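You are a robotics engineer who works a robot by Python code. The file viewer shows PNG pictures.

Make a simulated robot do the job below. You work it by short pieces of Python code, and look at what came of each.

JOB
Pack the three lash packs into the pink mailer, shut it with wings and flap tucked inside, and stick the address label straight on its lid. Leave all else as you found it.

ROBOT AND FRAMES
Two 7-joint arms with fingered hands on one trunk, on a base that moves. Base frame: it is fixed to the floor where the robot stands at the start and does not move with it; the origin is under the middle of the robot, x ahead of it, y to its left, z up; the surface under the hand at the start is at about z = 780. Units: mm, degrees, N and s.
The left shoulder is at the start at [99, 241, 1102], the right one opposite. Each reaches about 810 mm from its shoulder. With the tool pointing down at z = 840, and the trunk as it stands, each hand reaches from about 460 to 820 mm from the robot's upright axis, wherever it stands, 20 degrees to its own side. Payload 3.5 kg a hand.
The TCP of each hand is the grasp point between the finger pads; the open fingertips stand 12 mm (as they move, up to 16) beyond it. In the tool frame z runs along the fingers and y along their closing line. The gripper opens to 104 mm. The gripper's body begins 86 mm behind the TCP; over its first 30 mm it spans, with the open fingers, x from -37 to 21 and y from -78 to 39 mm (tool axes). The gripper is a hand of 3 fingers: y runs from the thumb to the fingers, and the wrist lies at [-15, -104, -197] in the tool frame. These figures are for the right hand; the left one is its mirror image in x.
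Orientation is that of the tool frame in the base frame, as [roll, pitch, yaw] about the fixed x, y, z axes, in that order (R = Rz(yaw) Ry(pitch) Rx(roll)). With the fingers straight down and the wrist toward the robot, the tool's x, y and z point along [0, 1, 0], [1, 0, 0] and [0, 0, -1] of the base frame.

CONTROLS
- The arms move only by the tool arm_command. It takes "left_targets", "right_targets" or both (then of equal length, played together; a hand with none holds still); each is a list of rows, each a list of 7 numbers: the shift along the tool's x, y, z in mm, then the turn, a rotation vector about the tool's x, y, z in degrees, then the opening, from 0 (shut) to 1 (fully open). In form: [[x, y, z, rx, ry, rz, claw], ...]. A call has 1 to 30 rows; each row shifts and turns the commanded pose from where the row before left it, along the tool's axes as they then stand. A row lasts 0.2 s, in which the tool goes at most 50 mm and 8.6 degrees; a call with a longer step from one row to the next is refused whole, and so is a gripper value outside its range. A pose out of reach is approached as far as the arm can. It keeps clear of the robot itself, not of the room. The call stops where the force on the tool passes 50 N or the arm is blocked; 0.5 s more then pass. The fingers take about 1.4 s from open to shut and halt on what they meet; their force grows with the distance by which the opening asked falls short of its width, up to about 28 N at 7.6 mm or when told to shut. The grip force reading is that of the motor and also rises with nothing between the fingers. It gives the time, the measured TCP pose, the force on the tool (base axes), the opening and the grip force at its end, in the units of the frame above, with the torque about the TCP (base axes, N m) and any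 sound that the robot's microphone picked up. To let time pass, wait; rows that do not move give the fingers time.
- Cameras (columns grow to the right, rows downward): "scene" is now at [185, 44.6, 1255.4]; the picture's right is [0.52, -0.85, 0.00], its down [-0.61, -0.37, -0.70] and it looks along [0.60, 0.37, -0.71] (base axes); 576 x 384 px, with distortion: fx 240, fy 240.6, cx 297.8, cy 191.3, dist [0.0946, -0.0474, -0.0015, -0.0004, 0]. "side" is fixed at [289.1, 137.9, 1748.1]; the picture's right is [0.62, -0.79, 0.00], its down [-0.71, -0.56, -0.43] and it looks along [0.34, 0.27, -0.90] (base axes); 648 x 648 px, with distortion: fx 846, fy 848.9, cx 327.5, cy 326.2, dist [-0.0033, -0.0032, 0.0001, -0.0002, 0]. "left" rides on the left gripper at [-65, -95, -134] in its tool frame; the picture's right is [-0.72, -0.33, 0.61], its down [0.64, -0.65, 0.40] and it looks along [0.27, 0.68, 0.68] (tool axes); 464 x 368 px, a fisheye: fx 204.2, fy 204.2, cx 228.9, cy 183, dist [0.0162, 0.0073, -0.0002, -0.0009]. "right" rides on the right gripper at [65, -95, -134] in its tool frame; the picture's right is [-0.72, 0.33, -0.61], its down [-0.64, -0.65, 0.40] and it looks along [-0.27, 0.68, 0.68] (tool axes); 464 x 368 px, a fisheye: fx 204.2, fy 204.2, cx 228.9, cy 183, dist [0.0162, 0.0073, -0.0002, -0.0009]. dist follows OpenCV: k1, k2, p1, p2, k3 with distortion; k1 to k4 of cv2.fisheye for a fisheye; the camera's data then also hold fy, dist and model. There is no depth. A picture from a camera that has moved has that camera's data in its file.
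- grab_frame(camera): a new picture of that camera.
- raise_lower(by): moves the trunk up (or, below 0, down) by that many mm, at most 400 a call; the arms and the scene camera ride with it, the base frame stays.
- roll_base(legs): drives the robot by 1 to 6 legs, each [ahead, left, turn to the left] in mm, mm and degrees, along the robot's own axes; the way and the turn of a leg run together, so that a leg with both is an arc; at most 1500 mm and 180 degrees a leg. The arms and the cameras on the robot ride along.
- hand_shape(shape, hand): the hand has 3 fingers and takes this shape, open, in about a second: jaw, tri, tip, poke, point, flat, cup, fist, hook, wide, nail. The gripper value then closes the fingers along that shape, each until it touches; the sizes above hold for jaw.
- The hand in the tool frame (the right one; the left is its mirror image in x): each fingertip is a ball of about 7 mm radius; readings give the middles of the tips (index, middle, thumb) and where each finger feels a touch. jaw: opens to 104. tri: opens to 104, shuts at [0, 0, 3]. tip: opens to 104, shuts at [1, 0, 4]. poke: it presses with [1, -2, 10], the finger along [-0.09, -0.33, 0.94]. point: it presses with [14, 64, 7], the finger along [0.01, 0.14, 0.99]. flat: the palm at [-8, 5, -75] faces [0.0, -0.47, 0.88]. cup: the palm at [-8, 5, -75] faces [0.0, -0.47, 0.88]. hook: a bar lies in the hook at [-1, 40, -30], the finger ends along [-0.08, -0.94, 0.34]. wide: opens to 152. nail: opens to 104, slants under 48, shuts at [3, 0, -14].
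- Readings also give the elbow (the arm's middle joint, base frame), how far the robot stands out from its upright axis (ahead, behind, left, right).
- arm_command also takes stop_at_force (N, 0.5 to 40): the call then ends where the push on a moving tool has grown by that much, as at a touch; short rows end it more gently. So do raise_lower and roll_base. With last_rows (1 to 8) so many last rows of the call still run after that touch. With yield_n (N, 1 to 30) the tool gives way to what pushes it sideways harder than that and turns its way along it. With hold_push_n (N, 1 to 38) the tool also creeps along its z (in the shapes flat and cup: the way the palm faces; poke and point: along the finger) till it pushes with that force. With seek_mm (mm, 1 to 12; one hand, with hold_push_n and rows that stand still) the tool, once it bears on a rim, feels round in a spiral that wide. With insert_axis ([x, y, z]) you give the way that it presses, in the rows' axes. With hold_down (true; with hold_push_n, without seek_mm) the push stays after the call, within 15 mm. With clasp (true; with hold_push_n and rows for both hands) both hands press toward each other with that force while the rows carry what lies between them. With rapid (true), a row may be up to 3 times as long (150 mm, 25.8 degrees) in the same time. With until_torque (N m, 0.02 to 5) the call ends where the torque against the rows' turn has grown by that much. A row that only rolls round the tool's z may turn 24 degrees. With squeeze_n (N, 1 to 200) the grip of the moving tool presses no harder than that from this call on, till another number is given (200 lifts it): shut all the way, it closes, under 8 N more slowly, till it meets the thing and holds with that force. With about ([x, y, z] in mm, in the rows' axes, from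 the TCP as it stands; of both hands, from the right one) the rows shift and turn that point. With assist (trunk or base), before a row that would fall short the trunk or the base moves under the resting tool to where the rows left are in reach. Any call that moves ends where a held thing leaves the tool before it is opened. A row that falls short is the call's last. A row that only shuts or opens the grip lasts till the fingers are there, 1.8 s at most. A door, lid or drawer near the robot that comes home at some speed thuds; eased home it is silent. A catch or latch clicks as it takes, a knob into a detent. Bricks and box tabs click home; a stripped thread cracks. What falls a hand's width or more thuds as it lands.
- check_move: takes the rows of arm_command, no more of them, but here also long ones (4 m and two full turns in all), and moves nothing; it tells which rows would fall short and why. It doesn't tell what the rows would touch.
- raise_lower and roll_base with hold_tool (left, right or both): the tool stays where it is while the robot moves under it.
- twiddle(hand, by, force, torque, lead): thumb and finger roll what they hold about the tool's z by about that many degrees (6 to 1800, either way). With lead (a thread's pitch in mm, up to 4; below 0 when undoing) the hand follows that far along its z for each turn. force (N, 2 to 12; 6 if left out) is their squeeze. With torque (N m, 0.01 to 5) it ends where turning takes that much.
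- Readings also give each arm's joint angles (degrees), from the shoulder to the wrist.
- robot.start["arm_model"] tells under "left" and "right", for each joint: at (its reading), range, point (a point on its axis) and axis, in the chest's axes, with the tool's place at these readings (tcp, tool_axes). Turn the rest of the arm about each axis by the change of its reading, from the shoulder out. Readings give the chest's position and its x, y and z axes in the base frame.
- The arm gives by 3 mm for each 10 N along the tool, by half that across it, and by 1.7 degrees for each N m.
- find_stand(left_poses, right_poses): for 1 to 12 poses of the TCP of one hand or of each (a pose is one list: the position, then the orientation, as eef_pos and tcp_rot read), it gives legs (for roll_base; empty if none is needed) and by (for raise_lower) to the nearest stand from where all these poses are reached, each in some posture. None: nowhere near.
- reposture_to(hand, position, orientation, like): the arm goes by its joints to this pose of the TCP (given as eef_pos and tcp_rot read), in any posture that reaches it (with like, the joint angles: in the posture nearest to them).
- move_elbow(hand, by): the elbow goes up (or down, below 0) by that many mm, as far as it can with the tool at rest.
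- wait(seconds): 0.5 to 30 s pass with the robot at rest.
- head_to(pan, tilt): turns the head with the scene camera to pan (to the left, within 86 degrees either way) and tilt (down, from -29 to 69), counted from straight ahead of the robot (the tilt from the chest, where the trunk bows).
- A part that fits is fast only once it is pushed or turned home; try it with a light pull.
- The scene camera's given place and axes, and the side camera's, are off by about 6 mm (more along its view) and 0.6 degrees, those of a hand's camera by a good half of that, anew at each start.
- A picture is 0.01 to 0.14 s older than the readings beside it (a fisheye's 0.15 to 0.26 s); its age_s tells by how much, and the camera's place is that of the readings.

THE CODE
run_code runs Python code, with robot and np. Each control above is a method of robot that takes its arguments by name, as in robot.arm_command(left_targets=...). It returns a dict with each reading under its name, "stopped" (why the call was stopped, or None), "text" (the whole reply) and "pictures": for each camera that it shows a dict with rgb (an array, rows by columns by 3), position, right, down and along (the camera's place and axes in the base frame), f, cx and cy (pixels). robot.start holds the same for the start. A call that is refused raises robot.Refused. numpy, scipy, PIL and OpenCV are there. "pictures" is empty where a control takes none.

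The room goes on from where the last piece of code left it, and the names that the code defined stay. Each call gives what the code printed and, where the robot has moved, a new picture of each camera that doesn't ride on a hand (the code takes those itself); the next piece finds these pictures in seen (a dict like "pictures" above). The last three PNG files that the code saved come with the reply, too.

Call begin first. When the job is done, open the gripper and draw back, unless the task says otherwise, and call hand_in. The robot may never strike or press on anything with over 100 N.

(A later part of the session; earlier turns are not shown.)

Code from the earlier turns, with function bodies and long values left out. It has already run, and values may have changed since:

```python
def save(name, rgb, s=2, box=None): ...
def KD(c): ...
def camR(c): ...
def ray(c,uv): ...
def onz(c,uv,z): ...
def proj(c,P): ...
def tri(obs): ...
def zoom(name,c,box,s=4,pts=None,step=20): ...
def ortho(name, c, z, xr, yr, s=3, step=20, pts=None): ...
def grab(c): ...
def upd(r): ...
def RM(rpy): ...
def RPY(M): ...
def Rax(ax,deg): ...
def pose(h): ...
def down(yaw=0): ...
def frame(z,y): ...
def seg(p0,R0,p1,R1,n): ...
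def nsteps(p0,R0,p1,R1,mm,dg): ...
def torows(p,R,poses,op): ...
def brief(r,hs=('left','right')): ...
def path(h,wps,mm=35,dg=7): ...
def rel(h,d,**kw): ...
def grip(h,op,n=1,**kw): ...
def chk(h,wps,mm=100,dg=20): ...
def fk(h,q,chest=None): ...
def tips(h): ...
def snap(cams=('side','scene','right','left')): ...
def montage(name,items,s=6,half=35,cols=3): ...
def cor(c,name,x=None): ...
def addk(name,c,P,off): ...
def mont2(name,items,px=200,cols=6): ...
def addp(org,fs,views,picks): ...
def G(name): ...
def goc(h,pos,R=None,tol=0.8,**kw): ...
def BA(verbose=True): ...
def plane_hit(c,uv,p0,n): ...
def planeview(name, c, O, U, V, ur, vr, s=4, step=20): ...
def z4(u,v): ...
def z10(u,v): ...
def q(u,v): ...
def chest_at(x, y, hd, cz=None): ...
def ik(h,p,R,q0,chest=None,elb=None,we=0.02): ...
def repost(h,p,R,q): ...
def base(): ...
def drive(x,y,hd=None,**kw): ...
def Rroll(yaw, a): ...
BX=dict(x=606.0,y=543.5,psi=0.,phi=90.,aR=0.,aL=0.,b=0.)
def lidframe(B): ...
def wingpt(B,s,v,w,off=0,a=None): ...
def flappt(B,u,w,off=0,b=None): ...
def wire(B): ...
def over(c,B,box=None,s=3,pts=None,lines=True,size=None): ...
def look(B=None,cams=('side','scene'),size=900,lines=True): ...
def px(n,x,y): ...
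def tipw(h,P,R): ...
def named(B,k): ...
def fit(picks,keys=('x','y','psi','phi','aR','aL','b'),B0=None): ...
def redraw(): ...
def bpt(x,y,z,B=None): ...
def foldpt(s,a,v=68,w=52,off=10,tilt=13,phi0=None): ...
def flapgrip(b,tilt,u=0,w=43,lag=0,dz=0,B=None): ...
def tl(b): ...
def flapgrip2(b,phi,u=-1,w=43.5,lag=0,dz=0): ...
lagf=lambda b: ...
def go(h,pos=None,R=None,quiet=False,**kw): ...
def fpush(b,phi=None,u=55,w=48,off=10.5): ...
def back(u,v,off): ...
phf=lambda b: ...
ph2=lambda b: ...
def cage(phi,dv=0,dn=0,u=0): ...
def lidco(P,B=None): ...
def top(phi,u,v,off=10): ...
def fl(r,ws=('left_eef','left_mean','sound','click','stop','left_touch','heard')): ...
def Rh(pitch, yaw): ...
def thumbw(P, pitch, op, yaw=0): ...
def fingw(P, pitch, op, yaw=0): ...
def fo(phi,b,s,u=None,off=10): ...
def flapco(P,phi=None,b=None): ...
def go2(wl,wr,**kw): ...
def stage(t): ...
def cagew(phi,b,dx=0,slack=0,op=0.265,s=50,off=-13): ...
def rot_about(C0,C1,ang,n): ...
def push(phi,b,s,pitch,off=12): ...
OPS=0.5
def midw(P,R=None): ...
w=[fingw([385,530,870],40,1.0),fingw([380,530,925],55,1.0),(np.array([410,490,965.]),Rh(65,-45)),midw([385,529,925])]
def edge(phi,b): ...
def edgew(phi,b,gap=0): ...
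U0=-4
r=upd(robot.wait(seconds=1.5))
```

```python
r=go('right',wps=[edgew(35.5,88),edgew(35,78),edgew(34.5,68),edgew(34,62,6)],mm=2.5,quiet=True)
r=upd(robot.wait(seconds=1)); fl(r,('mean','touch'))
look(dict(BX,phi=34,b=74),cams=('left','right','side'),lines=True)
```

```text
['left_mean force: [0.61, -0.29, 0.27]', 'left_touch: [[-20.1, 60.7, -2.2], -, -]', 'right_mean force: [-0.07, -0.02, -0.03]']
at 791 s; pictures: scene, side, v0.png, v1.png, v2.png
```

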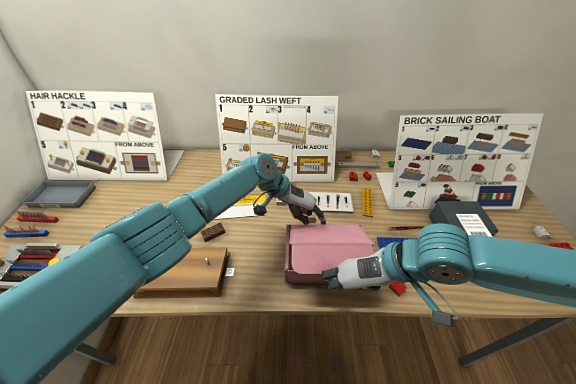

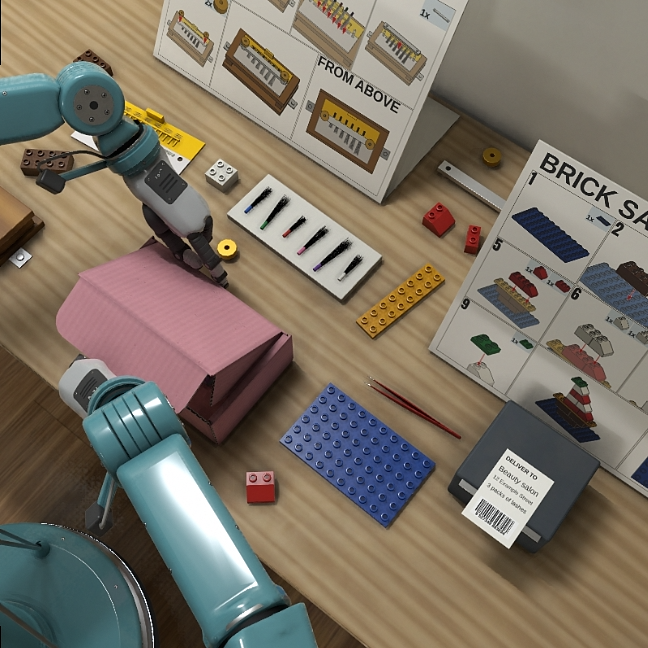

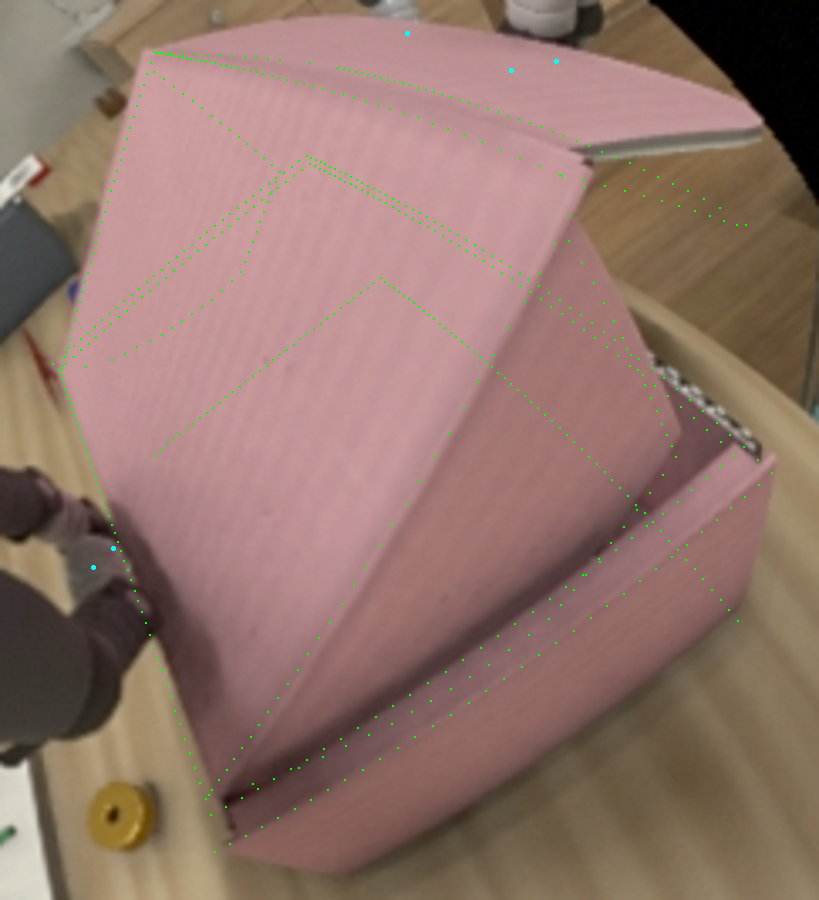

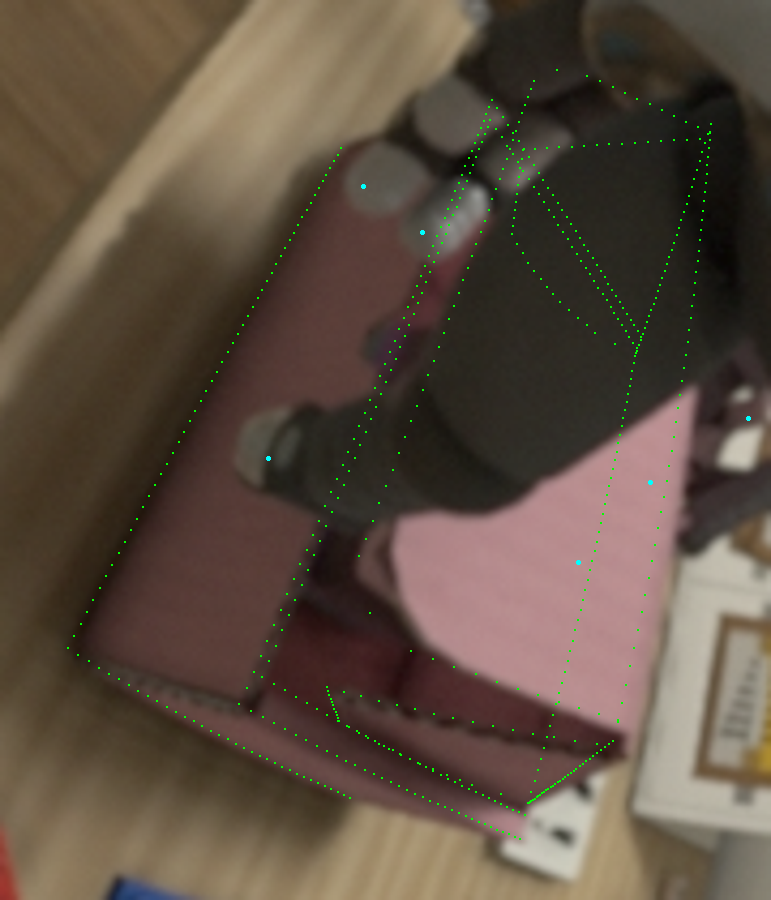

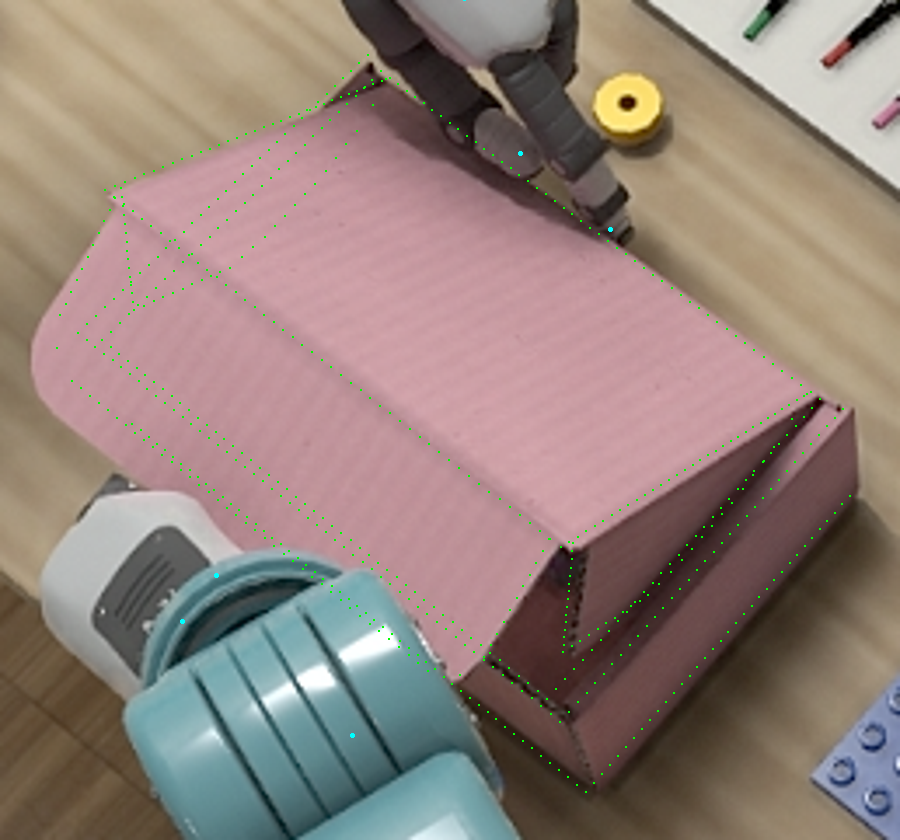

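```python
r=go('right',wps=[edgew(34,66),edgew(35,78),edgew(37,90),edgew(39,98),edgew(40.5,104)],mm=3,stop_at_force=8,quiet=True)
r=upd(robot.wait(seconds=1)); fl(r,('mean','touch'))
cA=G('left'); over(cA,dict(BX,phi=42,b=101),size=800)[0].save('a.png')
r=go('right',wps=[edgew(39,94),edgew(37,82),edgew(35,70),edgew(34,62,10)],mm=3,quiet=True)
r=upd(robot.wait(seconds=0.6)); fl(r,('mean','touch'))
look(dict(BX,phi=35,b=65),cams=('left','side'),lines=True)
```

```text
['left_mean force: [2.43, -0.14, 0.69]', 'left_touch: [[-19.2, 62.1, -4.1], -, -]', 'right_mean force: [-2.31, 0.3, 0.2]', 'right_touch: [-, [-18.2, 47.0, -12.5], -]']
['left_mean force: [0.16, -0.04, -0.06]', 'left_touch: [[-20.4, 61.9, -2.7], -, -]', 'right_mean force: [-0.2, 0.21, -0.32]']
at 801 s; pictures: scene, side, a.png, v0.png, v1.png
```

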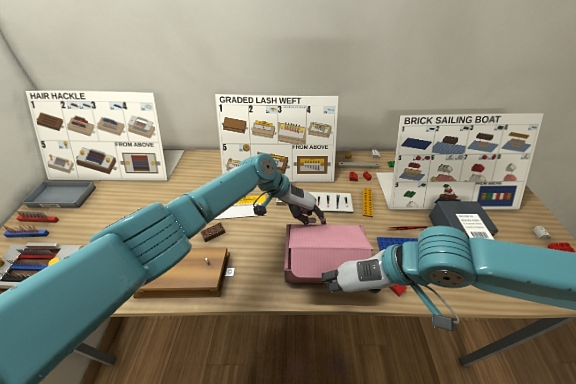

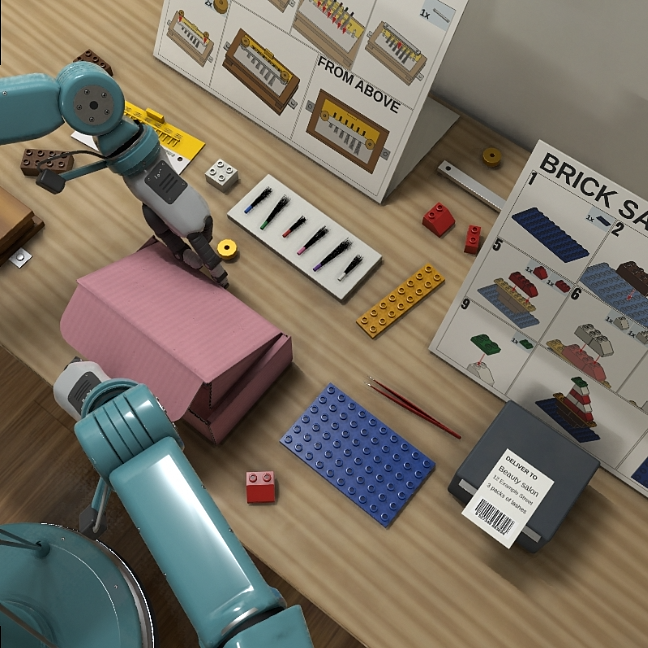

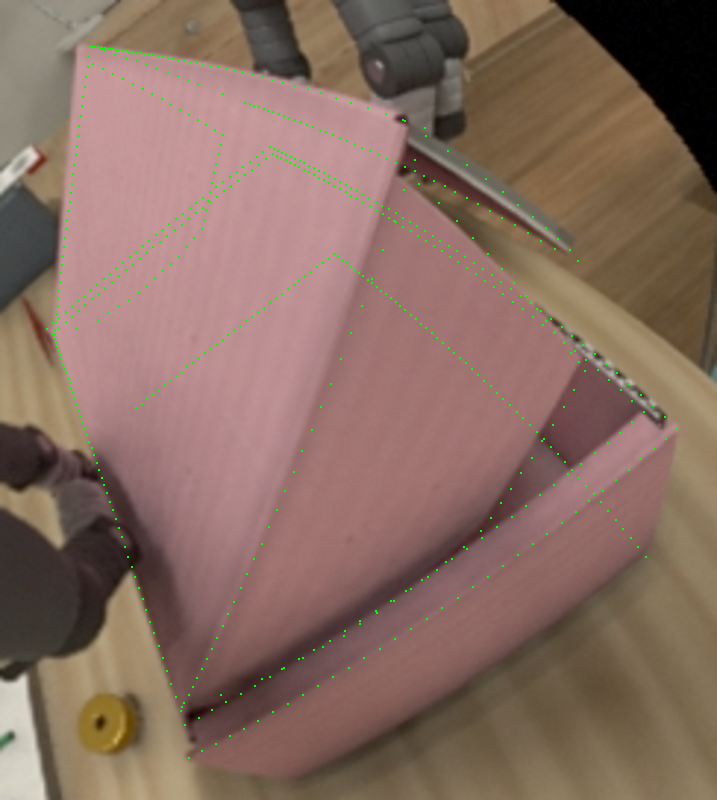

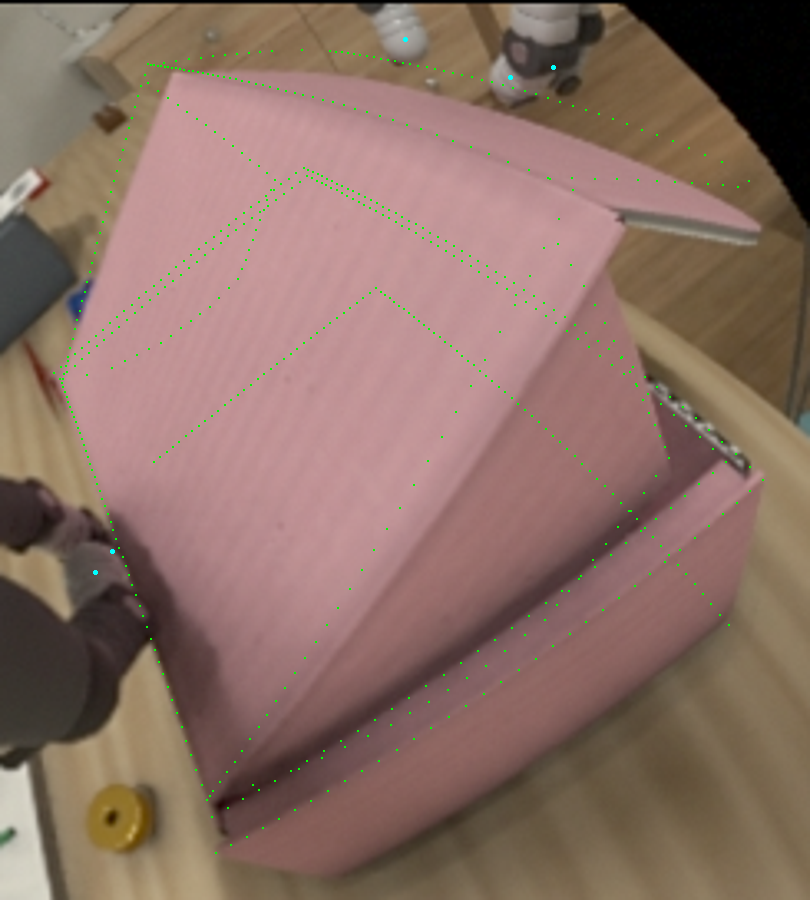

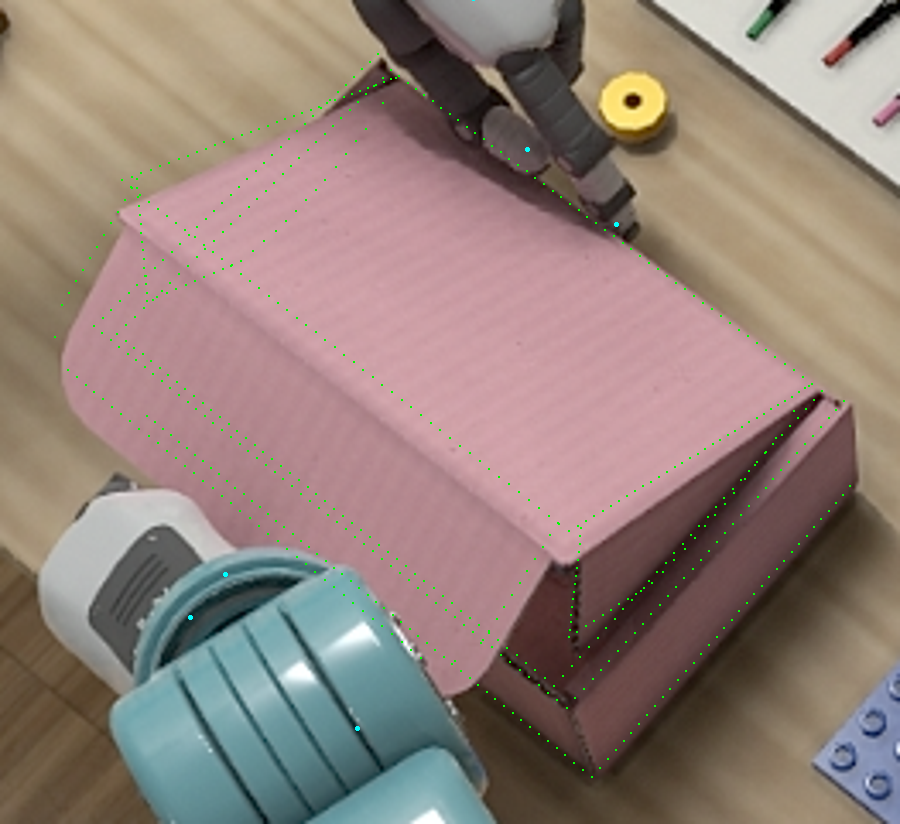

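```python
fit([('left','ltl',622,222),('left','ltr',175,76),('left','fL',753,243),('left','nl',762,476),('left','fl',218,850),('side','ltl',120,216),('side','ltr',563,563),('side','fL',68,385),('side','fR',462,690),('side','fr',850,405),('side','nrb',597,772)],keys=('x','y','psi','phi','b'))
BX['x']=589; U0=0
def facew(phi,b,s,off=10.5): return midw(fo(phi,b,s,off=off))
ph,bb=BX['phi'],BX['b']
p,Q=pose('right')
r=go('right',wps=[(p+[-4,0,32],Q),facew(ph,bb,36,20)],mm=8,quiet=True)
r=go('right',wps=[facew(ph,bb,36),facew(ph+1,78,34),facew(ph+2.5,88,33),facew(32.5,96,32),facew(32.5,101,31)],mm=2,stop_at_force=10)
r=upd(robot.wait(seconds=1)); fl(r,('mean','touch'))
print(flapco(tips('right')[1],32.5,101))
look(dict(BX,phi=32.5,b=101),cams=('left','right','side'),lines=True)
```

```text
{'x': 589.0, 'y': 527.2, 'psi': -0.1, 'phi': 29.3, 'aR': 90, 'aL': 90, 'b': 66.9} [1.1 1.3 0.4 1.9 0.7 1.1 0.4 3.5 0.5 1.7 1.8]
t=806.6 stop=None
 right p=[442.9, 495.3, 901.6] rpy=[179.9, 15.2, -180.0] F=[-2.6, -0.1, 0.6] T=[0.02, 0.02, 0.11] gap=51.6 gf=0.0
   q=[62.0, 52.4, -82.6, 119.3, 66.3, -43.6, -29.2] elbow=[277.5, 144.1, 1143.5]
   left_touch: [[-18.8, 61.2, -3.0], None, None]
   right_touch: [None, [-15.1, 30.9, 12.1], None]
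   right joints allow a turn about the tool's z of: [150.0, -220.0]
   err [-0.3  0.5  0.1] 0.2 deg
['left_mean force: [2.2, 0.66, 0.35]', 'left_touch: [[-19.2, 61.7, -3.4], -, -]', 'right_mean force: [-2.42, -0.29, 0.71]', 'right_touch: [-, [-14.4, 32.0, 11.2], -]']
[ 0.6 29.2 10.8]
at 808 s; pictures: scene, side, v0.png, v1.png, v2.png
```

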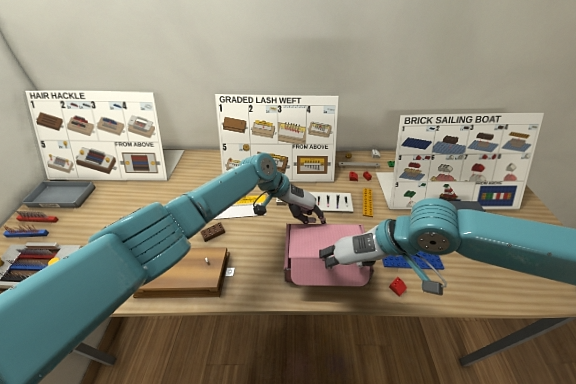

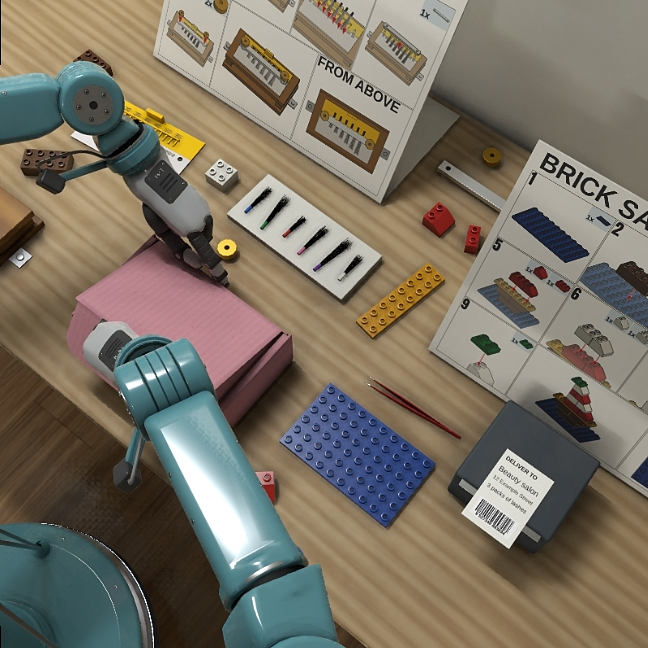

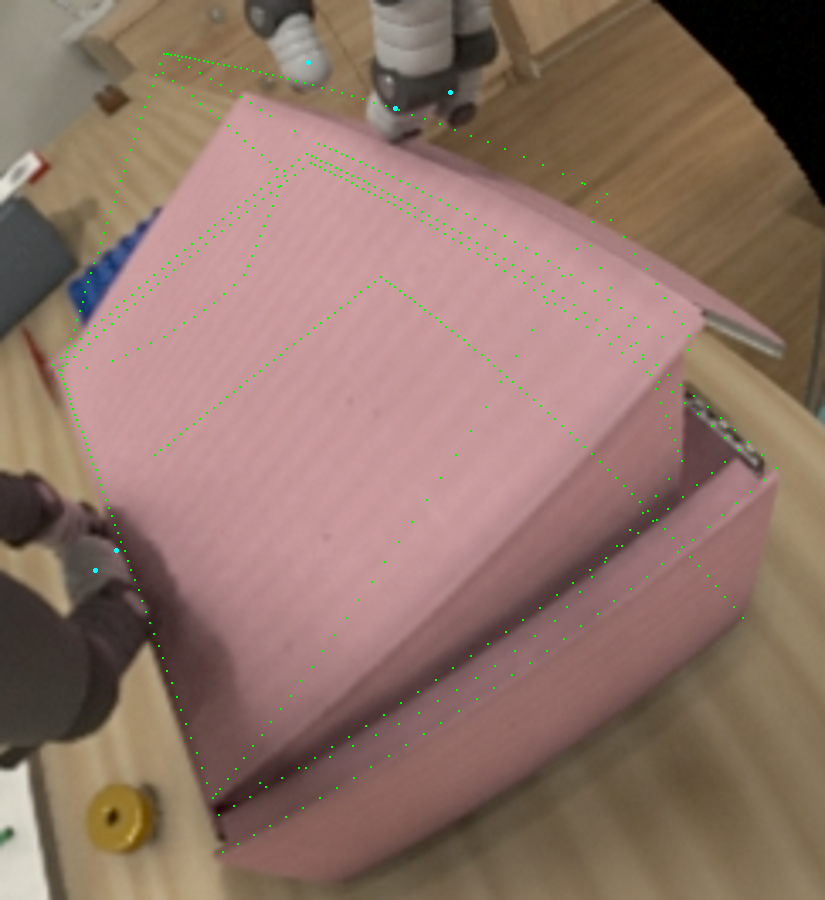

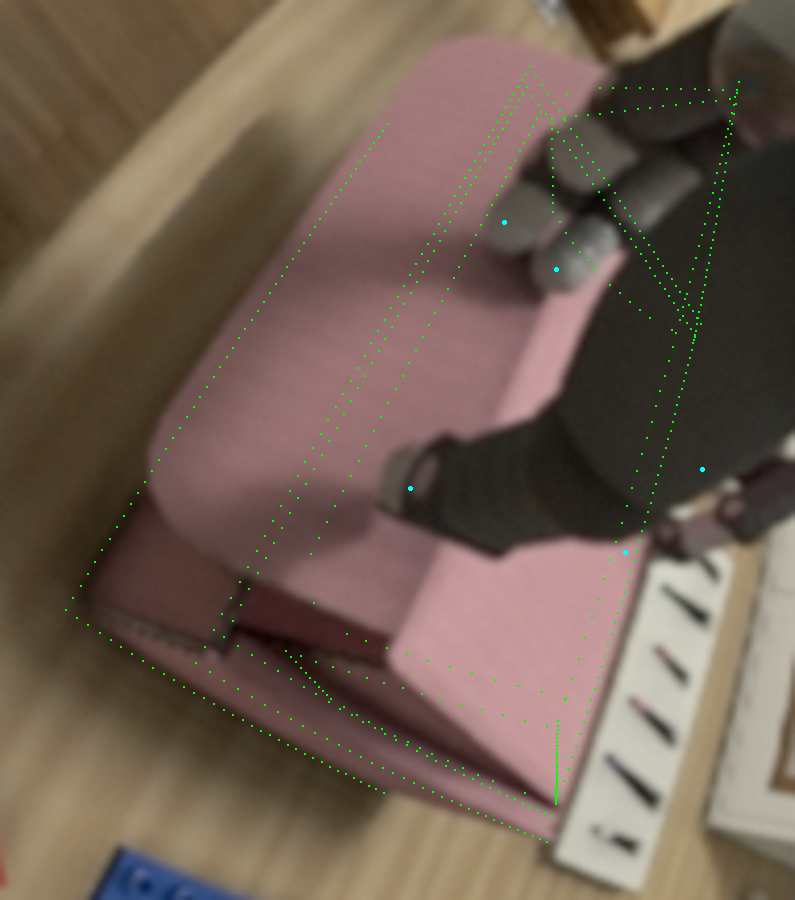

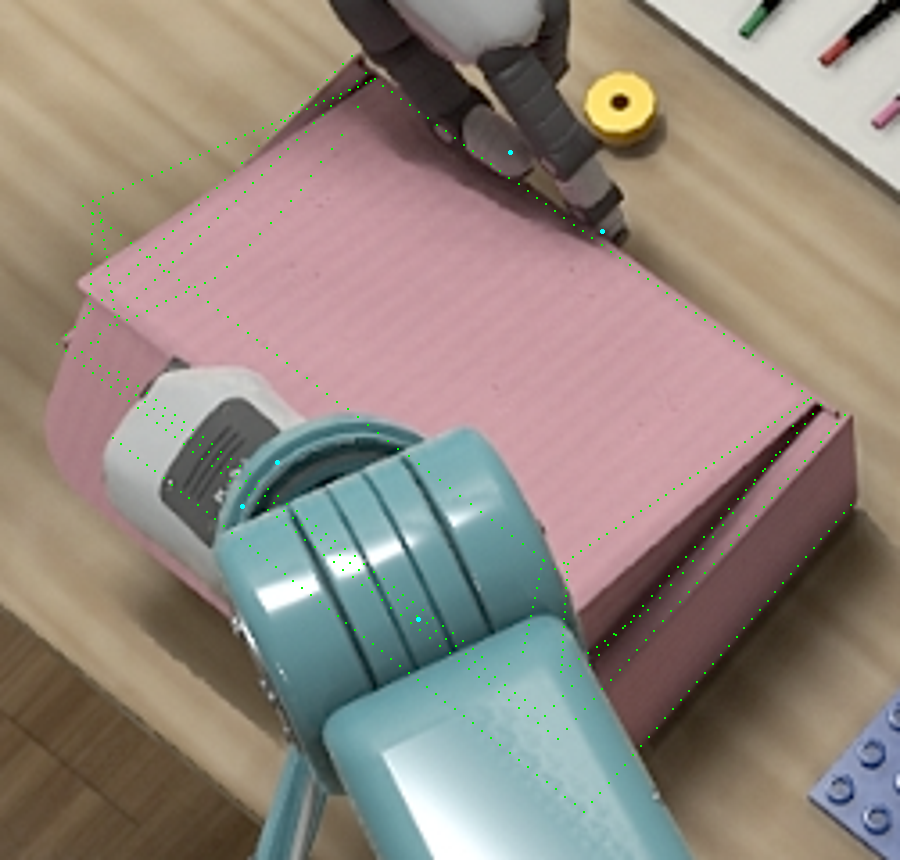

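```python
p,Q=pose('right')
r=go('right',wps=[(p+[-10,0,5],Q),(p+[-50,0,3],Q)],mm=4,quiet=True)
look(dict(BX,phi=19,b=67),cams=('left','side'),lines=True)
```

```text
at 811 s; pictures: scene, side, v0.png, v1.png
```

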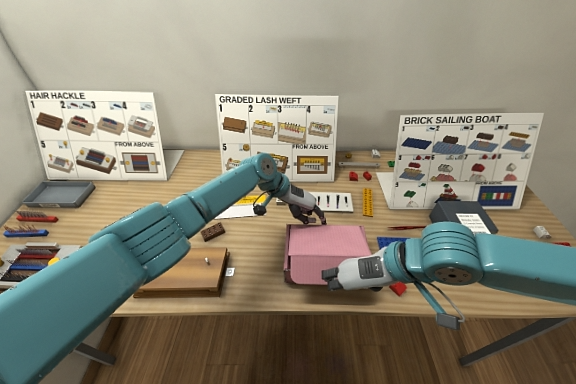

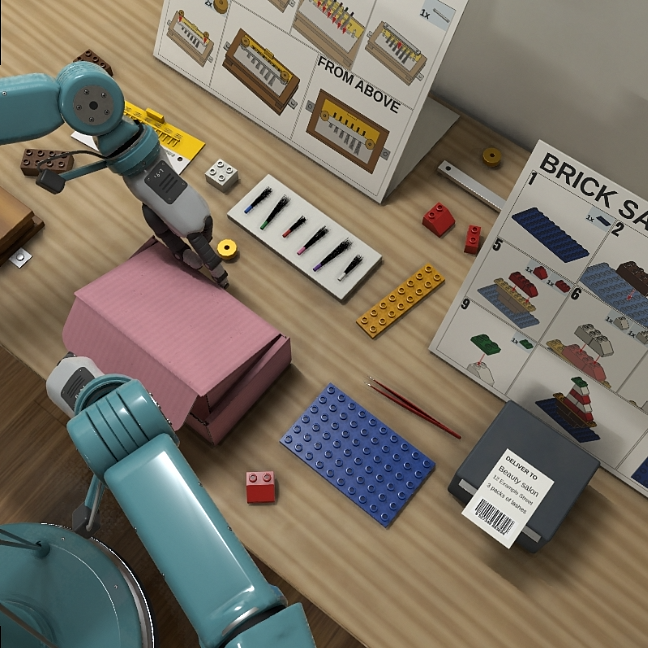

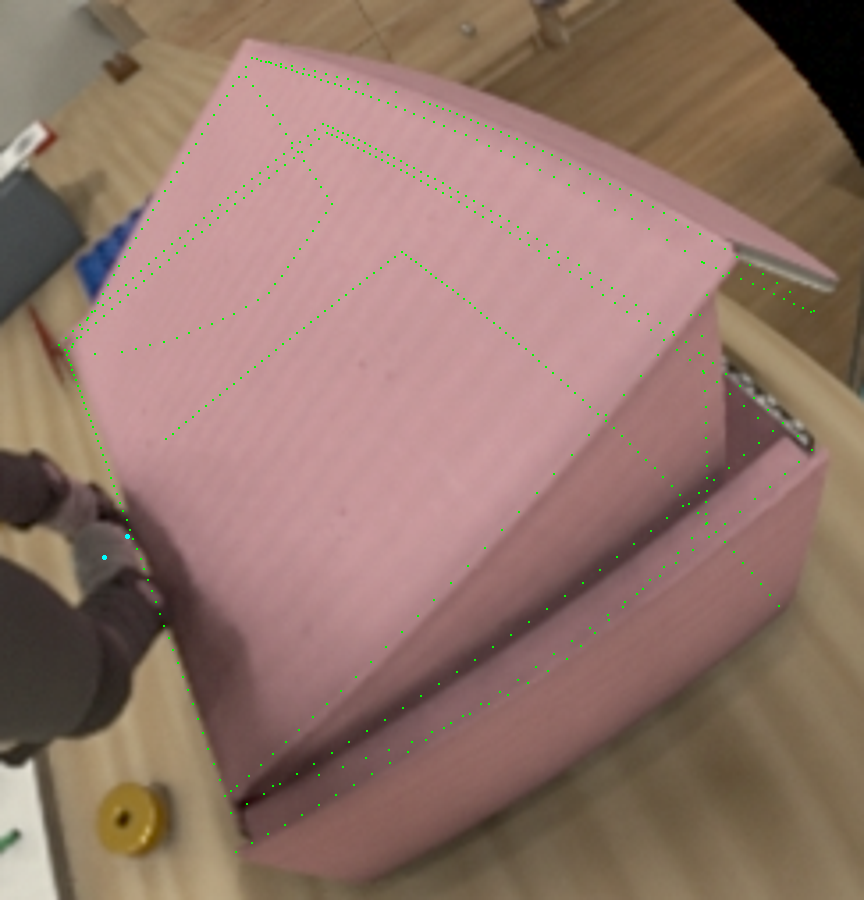

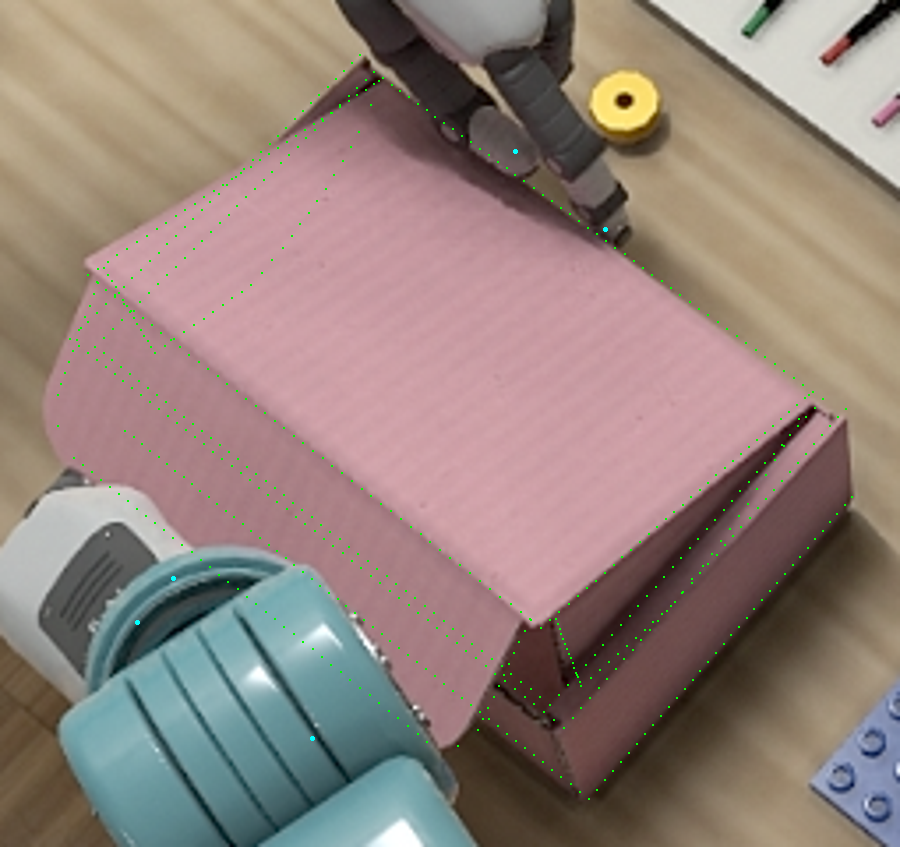

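```python
U0=-4
r=go('right',*edgew(20,66,12),mm=8,quiet=True)
r=go('right',wps=[edgew(20,66,2),edgew(25.5,77),edgew(31,87),edgew(36,96),edgew(40.5,104),edgew(43.5,111),edgew(45.5,116)],mm=3,stop_at_force=8,quiet=True)
r=upd(robot.wait(seconds=1)); fl(r,('mean','touch'))
look(dict(BX,phi=47,b=113),cams=('left','side','right'),lines=True)
```

```text
['left_mean force: [2.16, 0.12, 0.08]', 'left_touch: [[-20.1, 61.1, -3.0], -, -]', 'right_mean force: [-2.23, -0.37, 0.08]', 'right_touch: [-, [-17.7, 47.6, -10.3], -]']
at 820 s; pictures: scene, side, v0.png, v1.png, v2.png
```

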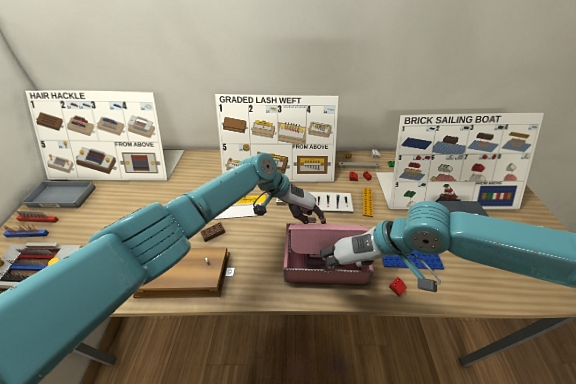

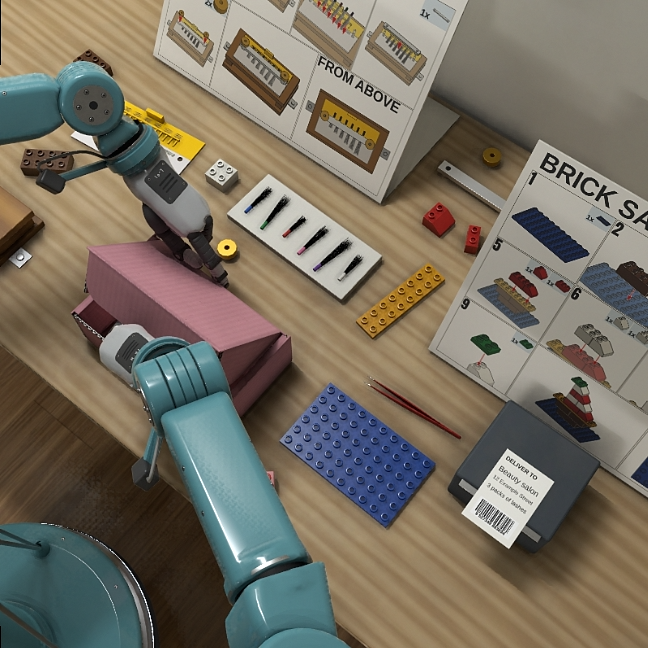

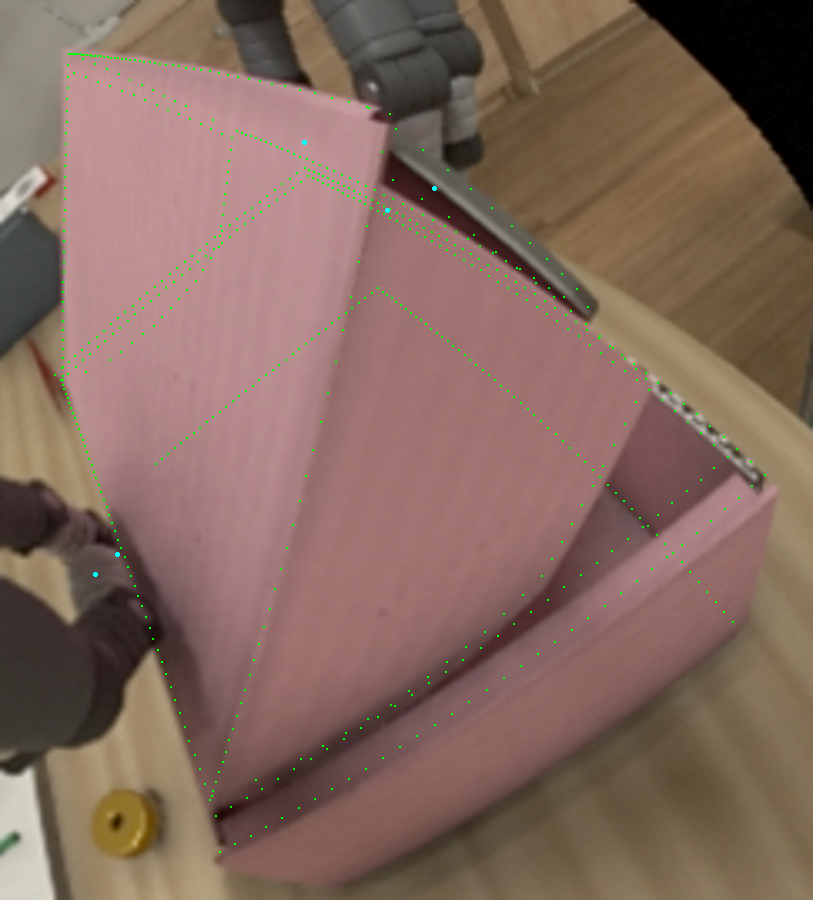

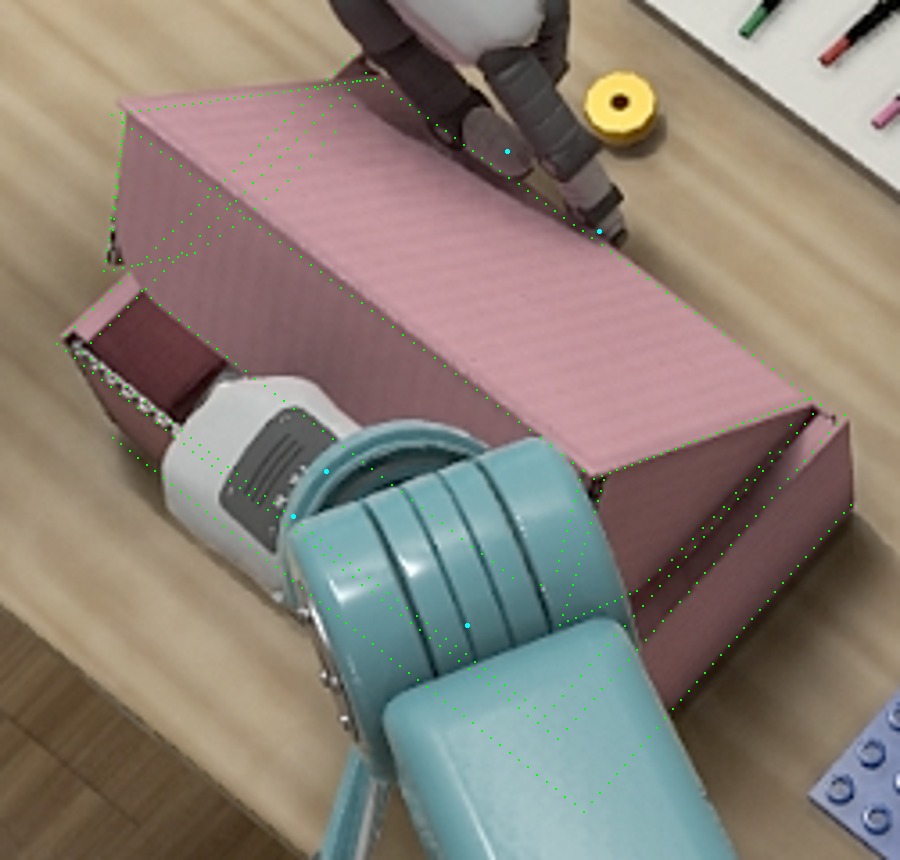

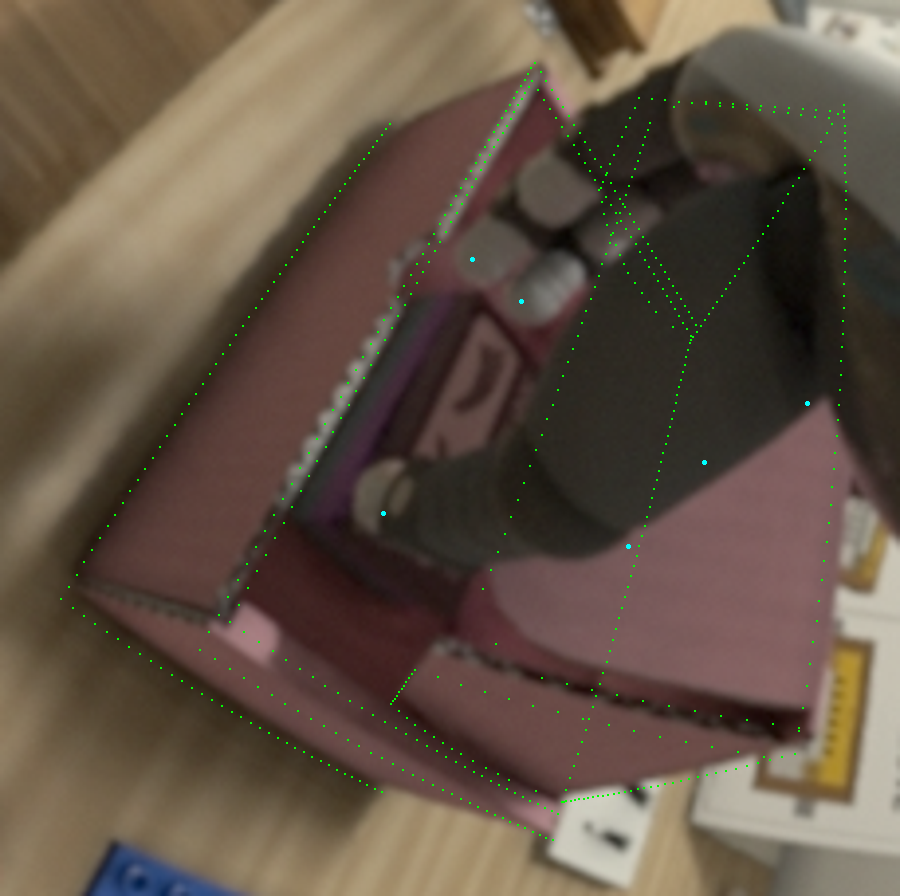

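```python
r=go('right',wps=[edgew(43.5,106),edgew(40,95),edgew(36,84),edgew(33,74),edgew(32,70,10)],mm=3,quiet=True)
r=upd(robot.wait(seconds=0.6)); fl(r,('mean','touch'))
look(dict(BX,phi=30,b=79),cams=('left','side'),lines=True)
```

```text
['left_mean force: [0.48, 0.05, 0.3]', 'right_mean force: [0.3, 0.0, 0.14]']
at 826 s; pictures: scene, side, v0.png, v1.png
```

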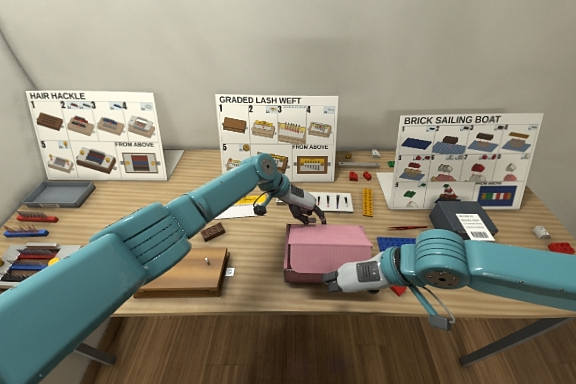

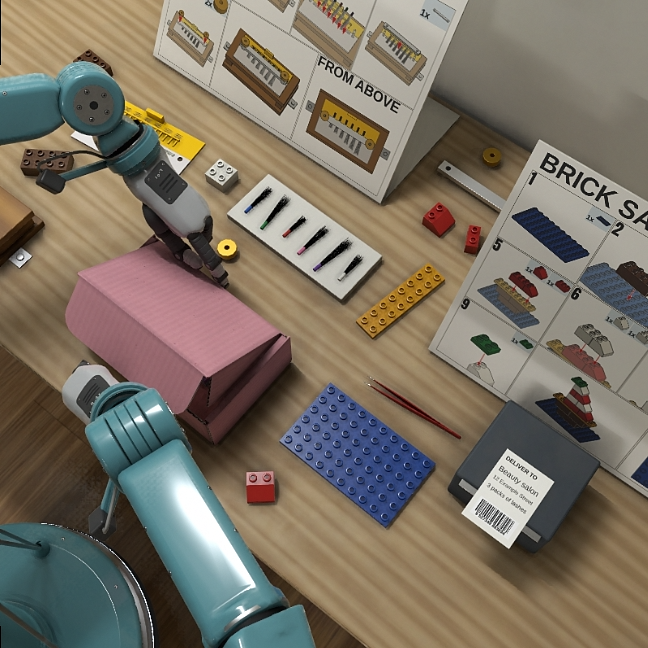

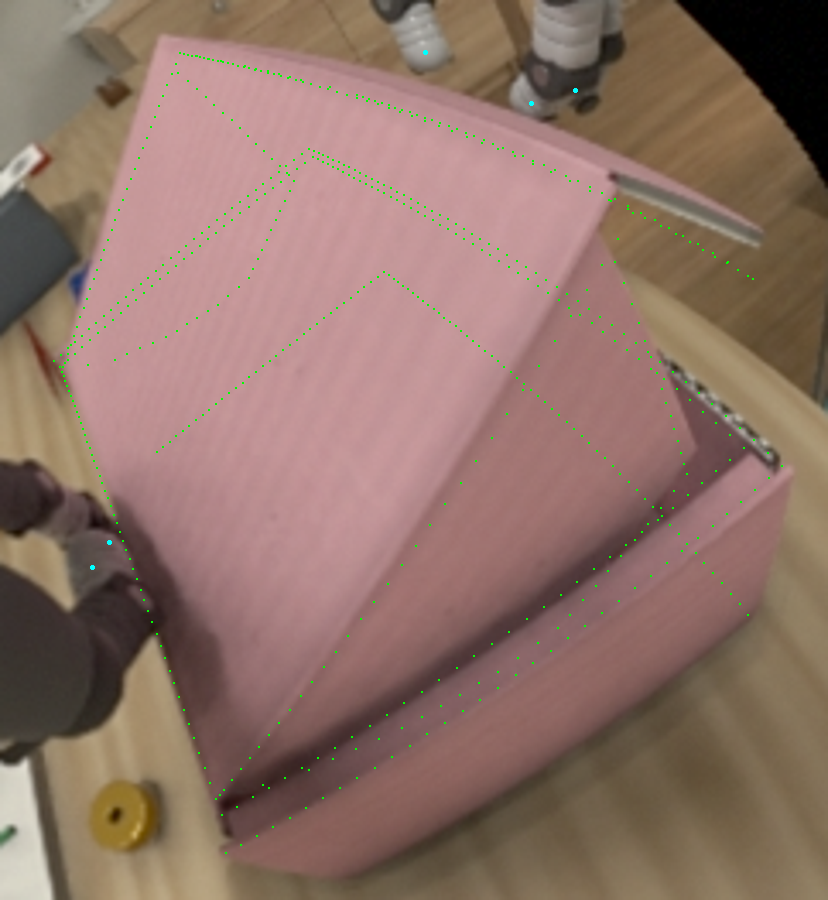

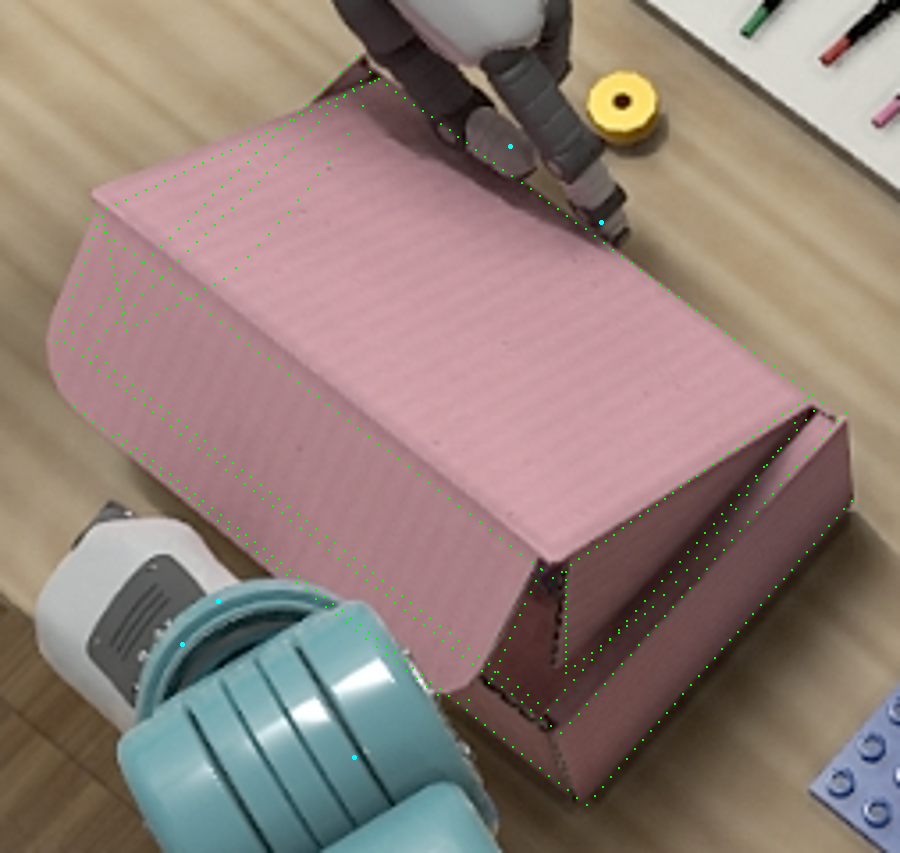

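```python
fit([('left','ltl',613,183),('left','ltr',163,40),('left','fL',757,245),('left','nl',790,470),('left','fl',225,850),('side','ltl',95,196),('side','ltr',553,564),('side','fL',53,368),('side','fR',462,690),('side','fr',847,420),('side','nrb',586,798)],keys=('x','y','psi','phi','b'))
U0=1
ph,bb=BX['phi'],BX['b']
p,Q=pose('right')
r=go('right',wps=[(p+[0,0,35],Q),facew(ph,bb,27,19)],mm=8,quiet=True)
r=go('right',*facew(ph,bb,27,12),mm=2,quiet=True); print(flapco(tips('right')[1]))
BX['x']+=0.7
r=go('right',wps=[facew(ph-0.3,bb+7,26.5)],mm=1.5,stop_at_force=10,quiet=True)
BX['x']+=1
r=go('right',wps=[facew(ph-0.6,94,25)],mm=1.5,stop_at_force=10)
r=upd(robot.wait(seconds=1)); fl(r,('mean','touch'))
print(flapco(tips('right')[1],ph-0.6,94))
look(dict(BX,phi=ph-0.6,b=94),cams=('left','right','side'),lines=True)
```

```text
{'x': 587.9, 'y': 527.1, 'psi': -0.4, 'phi': 33.2, 'aR': 90, 'aL': 90, 'b': 78.0} [1.5 1.2 0.9 1.7 0.9 2.5 0.4 2.4 0.1 1.8 3. ]
[ 2.1 29.4 11.6]
t=832.0 stop=None
 right p=[443.8, 495.2, 910.2] rpy=[-179.8, 15.2, -180.0] F=[-2.7, -0.1, 1.3] T=[0.04, -0.02, 0.05] gap=52.6 gf=0.0
   q=[62.4, 52.2, -81.8, 119.9, 66.4, -45.2, -28.4] elbow=[280.0, 146.4, 1142.4]
   left_touch: [[-19.1, 60.8, -3.4], None, None]
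   right_touch: [None, [-14.7, 31.4, 10.6], None]
   right joints allow a turn about the tool's z of: [150.0, -220.0]
   err [-0.1 -1.2  0.4] 0.3 deg
['left_mean force: [2.45, -0.07, -0.32]', 'left_touch: [[-19.4, 60.0, -2.7], -, -]', 'right_mean force: [-2.68, -0.52, 1.21]', 'right_touch: [-, [-15.7, 31.9, 12.0], -]']
[-0.1 25.6 10.9]
at 833 s; pictures: scene, side, v0.png, v1.png, v2.png
```

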